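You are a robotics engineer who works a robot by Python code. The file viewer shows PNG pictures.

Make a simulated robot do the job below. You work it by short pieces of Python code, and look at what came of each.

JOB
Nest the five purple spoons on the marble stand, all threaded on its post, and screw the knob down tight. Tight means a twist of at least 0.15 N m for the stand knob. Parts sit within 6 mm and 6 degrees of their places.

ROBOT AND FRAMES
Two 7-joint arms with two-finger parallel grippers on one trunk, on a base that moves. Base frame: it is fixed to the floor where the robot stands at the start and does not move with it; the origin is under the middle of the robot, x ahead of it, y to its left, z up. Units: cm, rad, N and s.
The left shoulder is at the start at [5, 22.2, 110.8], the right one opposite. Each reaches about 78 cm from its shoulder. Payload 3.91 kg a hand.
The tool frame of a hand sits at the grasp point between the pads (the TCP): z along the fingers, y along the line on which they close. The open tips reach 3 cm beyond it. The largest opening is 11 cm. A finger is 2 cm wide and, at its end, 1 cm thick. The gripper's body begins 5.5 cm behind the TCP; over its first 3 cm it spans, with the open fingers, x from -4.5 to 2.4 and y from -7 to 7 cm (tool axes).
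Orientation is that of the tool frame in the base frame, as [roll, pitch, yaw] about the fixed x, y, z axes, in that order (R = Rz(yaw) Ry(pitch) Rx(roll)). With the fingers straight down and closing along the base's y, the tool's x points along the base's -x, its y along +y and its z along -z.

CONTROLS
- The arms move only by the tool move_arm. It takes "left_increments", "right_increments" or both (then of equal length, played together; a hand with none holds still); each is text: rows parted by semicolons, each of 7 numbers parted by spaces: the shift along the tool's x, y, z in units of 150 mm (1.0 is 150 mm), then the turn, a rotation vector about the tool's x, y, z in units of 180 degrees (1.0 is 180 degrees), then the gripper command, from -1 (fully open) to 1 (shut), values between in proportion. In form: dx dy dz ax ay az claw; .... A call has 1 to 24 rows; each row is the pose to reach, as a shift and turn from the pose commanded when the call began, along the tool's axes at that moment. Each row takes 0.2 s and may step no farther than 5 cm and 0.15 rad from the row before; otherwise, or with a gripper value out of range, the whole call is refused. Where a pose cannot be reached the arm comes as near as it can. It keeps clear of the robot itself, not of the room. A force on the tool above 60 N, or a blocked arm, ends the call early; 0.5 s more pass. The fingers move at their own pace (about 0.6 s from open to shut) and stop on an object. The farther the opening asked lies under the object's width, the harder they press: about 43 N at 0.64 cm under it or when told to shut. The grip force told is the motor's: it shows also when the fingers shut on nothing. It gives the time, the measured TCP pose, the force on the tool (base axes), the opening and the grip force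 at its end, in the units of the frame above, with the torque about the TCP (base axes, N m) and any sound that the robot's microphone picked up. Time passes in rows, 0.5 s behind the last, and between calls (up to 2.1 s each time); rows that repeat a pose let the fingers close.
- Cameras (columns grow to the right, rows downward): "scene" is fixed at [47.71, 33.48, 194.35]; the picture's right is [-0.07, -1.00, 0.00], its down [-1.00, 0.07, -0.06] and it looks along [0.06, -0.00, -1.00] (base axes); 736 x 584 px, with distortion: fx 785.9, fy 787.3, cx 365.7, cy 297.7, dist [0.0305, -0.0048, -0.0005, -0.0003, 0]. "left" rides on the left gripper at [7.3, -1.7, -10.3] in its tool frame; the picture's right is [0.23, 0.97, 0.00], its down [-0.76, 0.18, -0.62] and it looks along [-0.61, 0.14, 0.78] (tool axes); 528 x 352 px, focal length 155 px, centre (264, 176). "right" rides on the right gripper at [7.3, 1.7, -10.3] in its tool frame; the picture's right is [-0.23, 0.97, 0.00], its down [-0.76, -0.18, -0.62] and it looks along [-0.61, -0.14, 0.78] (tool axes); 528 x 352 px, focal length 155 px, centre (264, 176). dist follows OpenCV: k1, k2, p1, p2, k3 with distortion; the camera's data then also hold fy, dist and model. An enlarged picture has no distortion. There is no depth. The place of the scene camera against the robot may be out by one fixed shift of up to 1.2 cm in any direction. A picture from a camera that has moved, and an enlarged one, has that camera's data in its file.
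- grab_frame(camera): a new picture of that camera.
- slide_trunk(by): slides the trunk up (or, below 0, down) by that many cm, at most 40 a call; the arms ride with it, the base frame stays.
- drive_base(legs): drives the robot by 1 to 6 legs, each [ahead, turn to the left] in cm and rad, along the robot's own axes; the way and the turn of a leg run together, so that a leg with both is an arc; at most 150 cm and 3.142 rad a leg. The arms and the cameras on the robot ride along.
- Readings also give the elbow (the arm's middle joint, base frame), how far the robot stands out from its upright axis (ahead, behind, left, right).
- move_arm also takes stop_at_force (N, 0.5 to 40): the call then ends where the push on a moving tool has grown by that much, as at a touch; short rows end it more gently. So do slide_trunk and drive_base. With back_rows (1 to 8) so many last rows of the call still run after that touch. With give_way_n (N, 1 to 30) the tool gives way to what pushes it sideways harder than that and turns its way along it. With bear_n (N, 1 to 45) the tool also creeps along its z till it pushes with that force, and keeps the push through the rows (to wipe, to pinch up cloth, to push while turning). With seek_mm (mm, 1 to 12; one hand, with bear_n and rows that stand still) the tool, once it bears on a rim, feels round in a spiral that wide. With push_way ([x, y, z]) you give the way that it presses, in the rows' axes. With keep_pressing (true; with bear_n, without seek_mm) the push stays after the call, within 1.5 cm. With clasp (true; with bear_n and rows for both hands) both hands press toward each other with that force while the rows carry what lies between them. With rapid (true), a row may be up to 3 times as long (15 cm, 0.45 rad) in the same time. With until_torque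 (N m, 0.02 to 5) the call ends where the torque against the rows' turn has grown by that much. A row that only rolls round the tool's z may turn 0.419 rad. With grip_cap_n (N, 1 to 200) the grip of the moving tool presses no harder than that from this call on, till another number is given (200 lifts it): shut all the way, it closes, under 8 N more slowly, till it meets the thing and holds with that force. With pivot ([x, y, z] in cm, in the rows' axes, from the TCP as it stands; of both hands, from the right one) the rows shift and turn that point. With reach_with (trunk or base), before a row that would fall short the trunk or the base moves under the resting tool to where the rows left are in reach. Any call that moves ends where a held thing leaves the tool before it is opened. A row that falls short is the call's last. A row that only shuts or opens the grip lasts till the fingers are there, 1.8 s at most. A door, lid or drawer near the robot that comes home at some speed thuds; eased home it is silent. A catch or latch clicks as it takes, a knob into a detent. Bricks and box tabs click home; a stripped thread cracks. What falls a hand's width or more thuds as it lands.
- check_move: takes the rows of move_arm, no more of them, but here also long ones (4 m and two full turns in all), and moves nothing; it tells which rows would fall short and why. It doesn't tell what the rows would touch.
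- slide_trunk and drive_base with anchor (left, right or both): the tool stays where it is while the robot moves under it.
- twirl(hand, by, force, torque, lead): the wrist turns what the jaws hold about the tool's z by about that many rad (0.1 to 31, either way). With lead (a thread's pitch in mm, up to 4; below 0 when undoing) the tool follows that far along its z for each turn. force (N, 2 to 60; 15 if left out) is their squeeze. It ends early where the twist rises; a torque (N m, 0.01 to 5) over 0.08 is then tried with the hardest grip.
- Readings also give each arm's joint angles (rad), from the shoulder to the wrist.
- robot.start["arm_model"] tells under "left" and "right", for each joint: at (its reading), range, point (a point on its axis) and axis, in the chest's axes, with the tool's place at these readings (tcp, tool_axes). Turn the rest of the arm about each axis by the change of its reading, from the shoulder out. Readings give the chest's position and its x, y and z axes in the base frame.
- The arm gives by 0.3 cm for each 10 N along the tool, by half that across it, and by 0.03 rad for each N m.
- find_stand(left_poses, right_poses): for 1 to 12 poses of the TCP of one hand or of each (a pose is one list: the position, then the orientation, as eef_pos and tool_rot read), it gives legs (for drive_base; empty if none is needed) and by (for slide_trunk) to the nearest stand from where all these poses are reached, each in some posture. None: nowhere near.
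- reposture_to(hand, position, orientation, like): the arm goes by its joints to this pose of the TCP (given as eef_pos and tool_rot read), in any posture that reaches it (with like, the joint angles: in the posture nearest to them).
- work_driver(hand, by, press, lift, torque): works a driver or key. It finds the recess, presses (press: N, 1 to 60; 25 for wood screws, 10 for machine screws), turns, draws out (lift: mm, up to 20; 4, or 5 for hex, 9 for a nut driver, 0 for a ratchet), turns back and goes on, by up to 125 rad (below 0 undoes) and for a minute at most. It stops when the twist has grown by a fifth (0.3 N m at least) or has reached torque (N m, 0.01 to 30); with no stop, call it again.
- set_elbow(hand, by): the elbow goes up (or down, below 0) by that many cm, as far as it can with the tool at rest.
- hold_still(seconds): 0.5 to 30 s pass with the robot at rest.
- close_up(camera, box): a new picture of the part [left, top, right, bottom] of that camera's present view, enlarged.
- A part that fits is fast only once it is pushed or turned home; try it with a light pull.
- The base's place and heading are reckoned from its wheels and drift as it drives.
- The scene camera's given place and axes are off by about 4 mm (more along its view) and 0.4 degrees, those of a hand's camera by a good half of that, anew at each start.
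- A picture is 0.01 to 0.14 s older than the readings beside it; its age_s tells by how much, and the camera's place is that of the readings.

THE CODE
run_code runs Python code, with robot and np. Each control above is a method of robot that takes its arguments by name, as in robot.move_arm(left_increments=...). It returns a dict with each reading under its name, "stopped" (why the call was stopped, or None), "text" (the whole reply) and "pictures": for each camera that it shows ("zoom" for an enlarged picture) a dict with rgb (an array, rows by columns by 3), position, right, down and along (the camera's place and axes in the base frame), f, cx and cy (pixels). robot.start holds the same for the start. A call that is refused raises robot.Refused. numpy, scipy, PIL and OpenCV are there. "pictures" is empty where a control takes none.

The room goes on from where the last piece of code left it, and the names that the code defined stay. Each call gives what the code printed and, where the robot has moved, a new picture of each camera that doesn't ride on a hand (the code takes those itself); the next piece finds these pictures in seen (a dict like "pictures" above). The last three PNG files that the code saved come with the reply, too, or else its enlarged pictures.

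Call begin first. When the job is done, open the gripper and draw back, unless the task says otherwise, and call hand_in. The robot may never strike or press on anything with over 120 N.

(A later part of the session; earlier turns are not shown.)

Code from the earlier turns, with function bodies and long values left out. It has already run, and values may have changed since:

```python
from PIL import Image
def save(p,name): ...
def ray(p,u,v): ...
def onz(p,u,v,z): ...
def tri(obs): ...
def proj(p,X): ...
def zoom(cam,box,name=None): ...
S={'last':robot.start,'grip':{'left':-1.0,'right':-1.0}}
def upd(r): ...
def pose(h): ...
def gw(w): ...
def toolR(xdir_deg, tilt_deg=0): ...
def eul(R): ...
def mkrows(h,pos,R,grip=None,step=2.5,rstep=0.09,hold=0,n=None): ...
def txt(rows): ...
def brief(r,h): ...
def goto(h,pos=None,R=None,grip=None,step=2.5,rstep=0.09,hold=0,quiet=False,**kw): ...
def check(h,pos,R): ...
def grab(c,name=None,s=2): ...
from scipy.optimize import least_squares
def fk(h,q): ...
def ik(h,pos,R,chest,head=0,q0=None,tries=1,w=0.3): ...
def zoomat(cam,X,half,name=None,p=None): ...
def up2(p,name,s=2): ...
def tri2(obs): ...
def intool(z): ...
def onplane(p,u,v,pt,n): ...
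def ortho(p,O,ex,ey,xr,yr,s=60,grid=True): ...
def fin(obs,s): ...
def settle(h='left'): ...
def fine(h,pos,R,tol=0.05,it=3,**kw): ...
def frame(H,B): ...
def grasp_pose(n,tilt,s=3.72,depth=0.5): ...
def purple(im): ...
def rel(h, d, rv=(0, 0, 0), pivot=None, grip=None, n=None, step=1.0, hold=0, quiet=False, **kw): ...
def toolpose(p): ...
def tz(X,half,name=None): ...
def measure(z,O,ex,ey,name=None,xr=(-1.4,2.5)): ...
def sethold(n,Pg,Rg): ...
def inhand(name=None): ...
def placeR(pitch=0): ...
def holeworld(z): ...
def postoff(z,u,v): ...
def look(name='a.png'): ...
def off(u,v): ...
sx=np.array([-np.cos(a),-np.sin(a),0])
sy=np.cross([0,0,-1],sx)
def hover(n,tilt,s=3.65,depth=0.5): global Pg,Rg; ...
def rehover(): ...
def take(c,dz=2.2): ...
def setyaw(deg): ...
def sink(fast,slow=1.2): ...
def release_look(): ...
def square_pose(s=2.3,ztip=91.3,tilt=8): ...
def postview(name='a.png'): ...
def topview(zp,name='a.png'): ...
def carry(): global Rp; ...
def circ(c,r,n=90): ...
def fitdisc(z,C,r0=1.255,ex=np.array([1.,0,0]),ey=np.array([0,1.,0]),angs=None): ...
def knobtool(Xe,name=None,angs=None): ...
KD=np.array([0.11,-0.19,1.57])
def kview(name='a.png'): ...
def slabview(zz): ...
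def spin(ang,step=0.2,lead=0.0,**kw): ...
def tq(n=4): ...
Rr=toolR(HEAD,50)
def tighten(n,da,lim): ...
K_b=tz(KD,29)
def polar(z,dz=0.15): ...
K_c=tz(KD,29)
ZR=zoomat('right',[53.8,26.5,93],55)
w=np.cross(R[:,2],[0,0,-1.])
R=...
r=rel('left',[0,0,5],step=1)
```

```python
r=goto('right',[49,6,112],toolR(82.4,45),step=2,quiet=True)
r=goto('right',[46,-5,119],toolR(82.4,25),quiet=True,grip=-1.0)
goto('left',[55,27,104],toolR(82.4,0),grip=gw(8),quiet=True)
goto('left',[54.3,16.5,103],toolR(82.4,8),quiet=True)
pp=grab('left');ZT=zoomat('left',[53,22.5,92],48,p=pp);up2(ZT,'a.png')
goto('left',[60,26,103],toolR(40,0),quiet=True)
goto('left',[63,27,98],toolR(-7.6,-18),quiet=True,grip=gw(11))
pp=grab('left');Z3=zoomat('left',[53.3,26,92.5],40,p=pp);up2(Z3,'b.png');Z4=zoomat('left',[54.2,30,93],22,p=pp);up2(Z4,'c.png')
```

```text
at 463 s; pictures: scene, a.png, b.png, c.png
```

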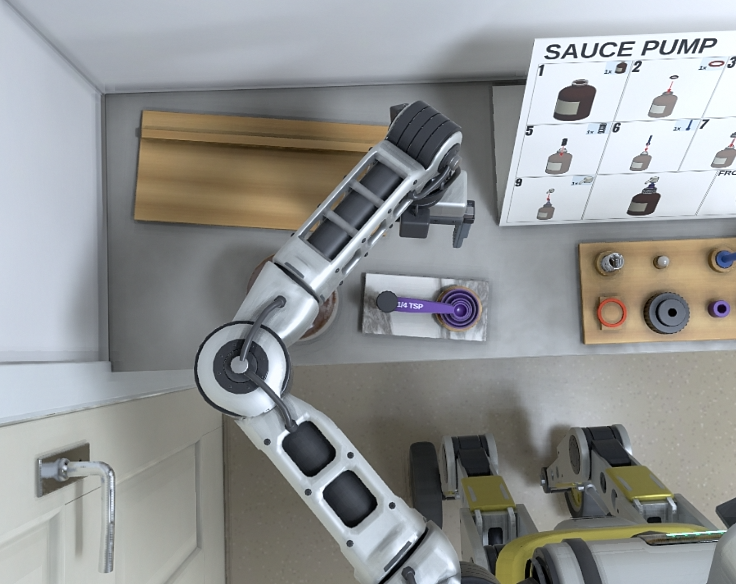

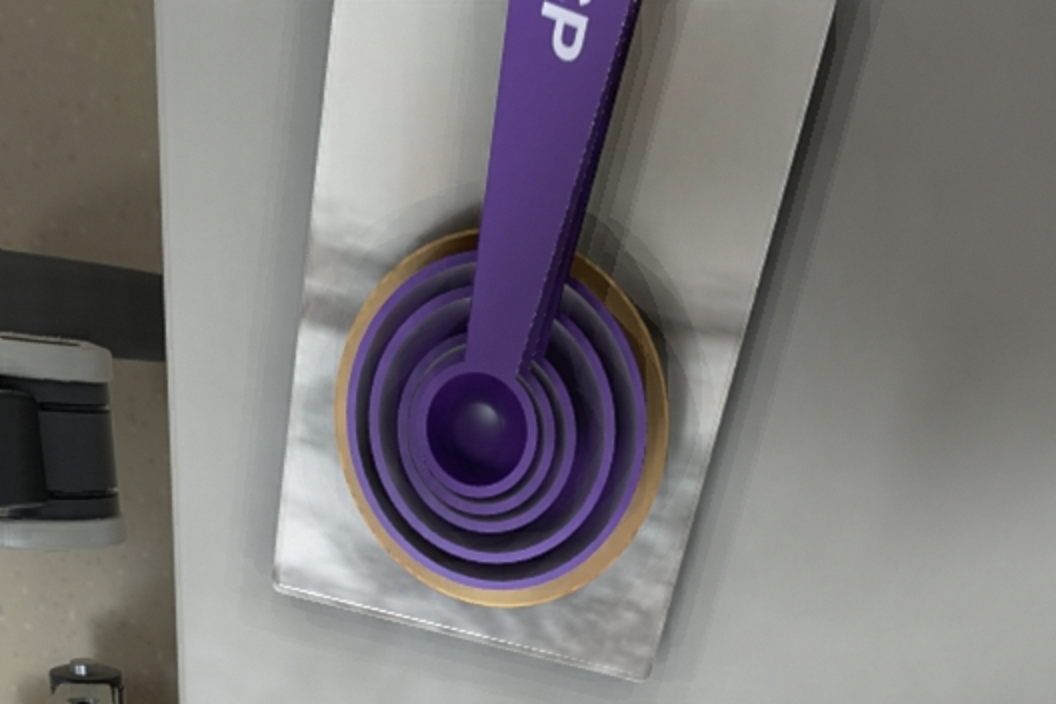

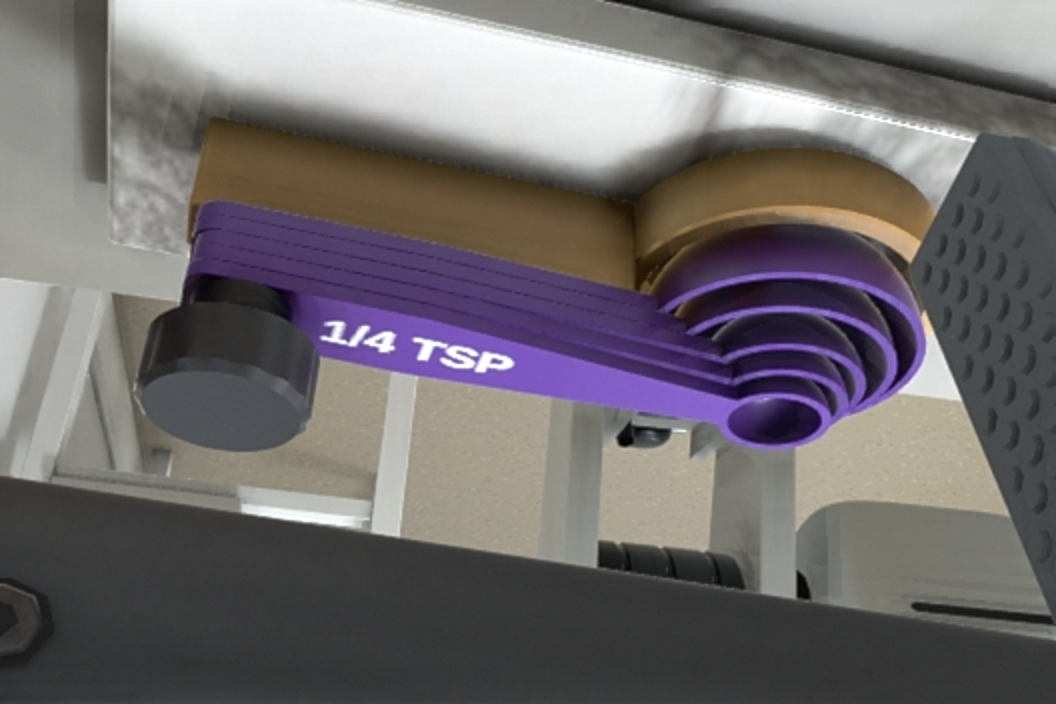

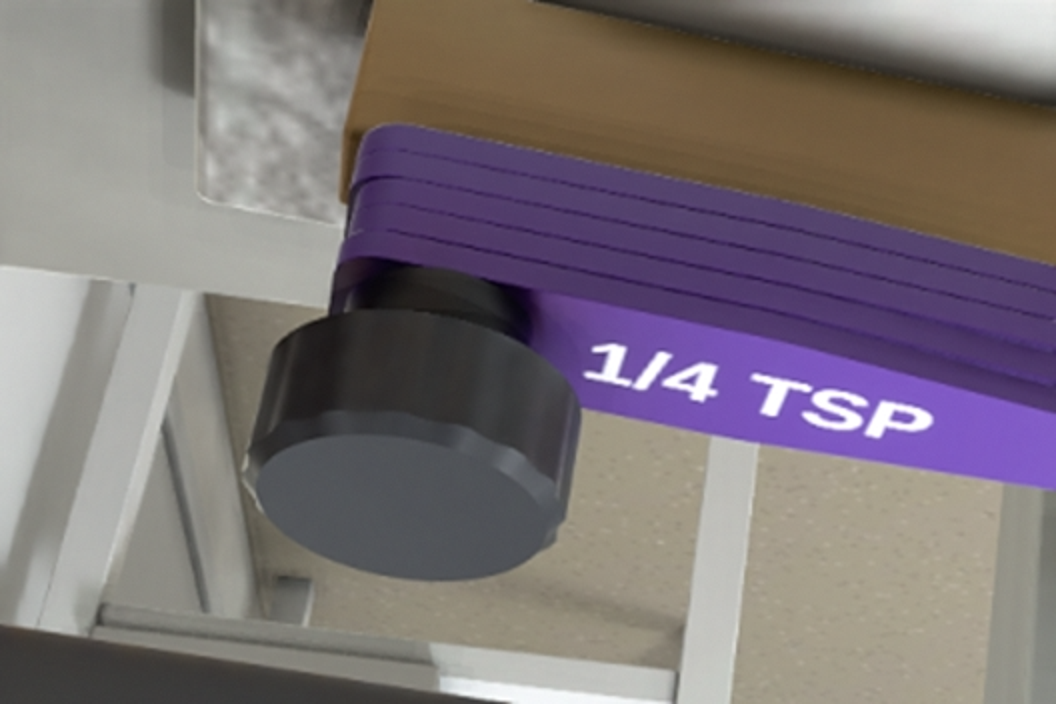

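```python
rims={'ring':(90.75,[(336,410),(668,425),(505,607),(380,535),(625,545),(375,297),(632,308)]),
'2T':(91.7,[(348,410),(647,425),(500,590),(390,530),(610,530),(380,310),(618,318)]),
'1T':(92.0,[(371,415),(614,425),(497,565),(405,517),(582,520),(398,335),(592,340)]),
'1t':(92.3,[(398,420),(577,432),(490,535),(423,497),(556,498),(420,362),(562,372)]),
'half':(92.6,[(410,422),(555,432),(485,516),(430,485),(538,487),(430,372),(544,385)]),
'q':(92.9,[(417,425),(538,432),(478,498),(434,474),(521,478),(435,378),(526,388)])}
cs={}
for n,(zz,pts) in rims.items():
    Q=np.array([onz(ZT,u/2,v/2,zz)[:2] for u,v in pts])
    s=least_squares(lambda q:np.hypot(*(Q-q[:2]).T)-q[2],[*Q.mean(0),2]);cs[n]=s.x
    d=s.x[:2]-cs['ring'][:2];print(n,s.x,'along %.2f side %.2f  angle %.1f'%(d@sx[:2],d@sy[:2],np.degrees((d@sy[:2])/9.5)),'res %.3f'%np.abs(s.fun).max())
print(ZT['position'])
```

```text
ring [52.7   21.279  2.96 ] along 0.00 side 0.00  angle 0.0 res 0.039
2T [52.634 21.361  2.577] along -0.07 side 0.08  angle 0.5 res 0.046
1T [52.563 21.328  2.086] along -0.03 side 0.14  angle 0.9 res 0.051
1t [52.484 21.284  1.516] along 0.02 side 0.22  angle 1.3 res 0.038
half [52.408 21.303  1.216] along 0.01 side 0.29  angle 1.8 res 0.029
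q [52.329 21.361  0.992] along -0.03 side 0.38  angle 2.3 res 0.012
[ 53.23  22.35 114.02]
at 463 s; pictures: none, as the robot has not moved
```

```python
goto('left',[63,27,112],toolR(-7.6,-5),step=2,quiet=True)
r=goto('left',[47,30,119],toolR(0,0),step=2.5)
r=upd(robot.hold_still(seconds=2));brief(r,'right')
pp=grab('left');zf=zoomat('left',[53.5,26,92],40,p=pp);up2(zf,'a.png')
```

```text
left t 467.6 pos [47.35, 30.2, 119.04] rot [3.141, 0.0, 0.002] F [0.3, -0.1, 0.3] T [0.0, 0.02, 0.01] w 10.99 gf 0.0 elb [35.11, 53.99, 126.72] q [1.962, 1.201, -1.325, 2.246, -1.051, 1.939, 1.173] stop None
    ["left joints allow a turn about the tool's z of: [4.189, -1.92]"]
right t 469.6 pos [46.16, -5.27, 119.13] rot [-3.14, -0.439, 1.439] F [-0.5, -0.2, 0.3] T [0.02, -0.01, -0.04] w 11.0 gf 0.0 elb [36.25, -40.37, 135.34] q [2.407, 0.946, -1.834, 2.337, -0.874, 1.127, -0.141] stop None
at 470 s; pictures: scene, a.png
```

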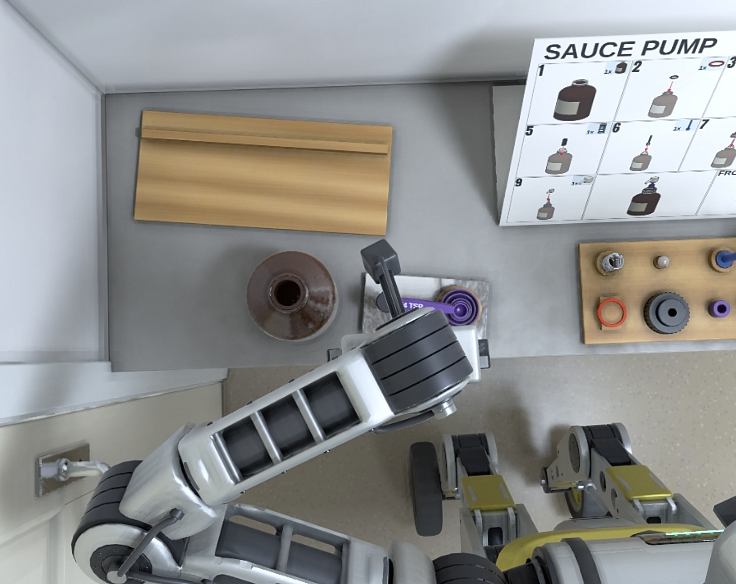

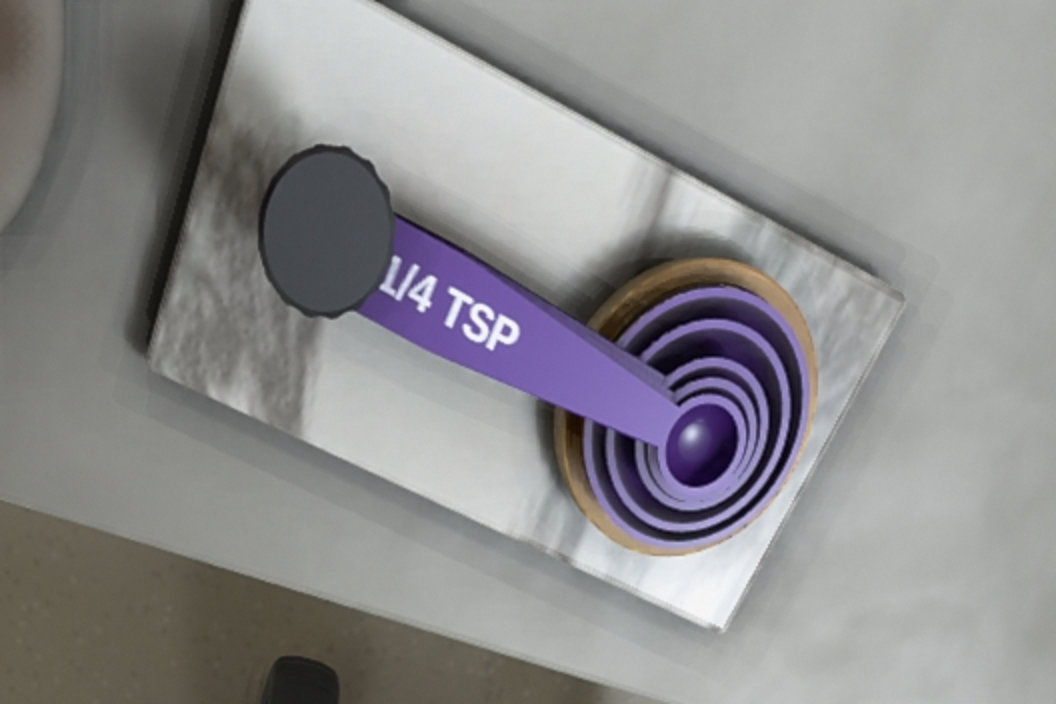

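Request:
hand_in()

```text
Handed in.
```

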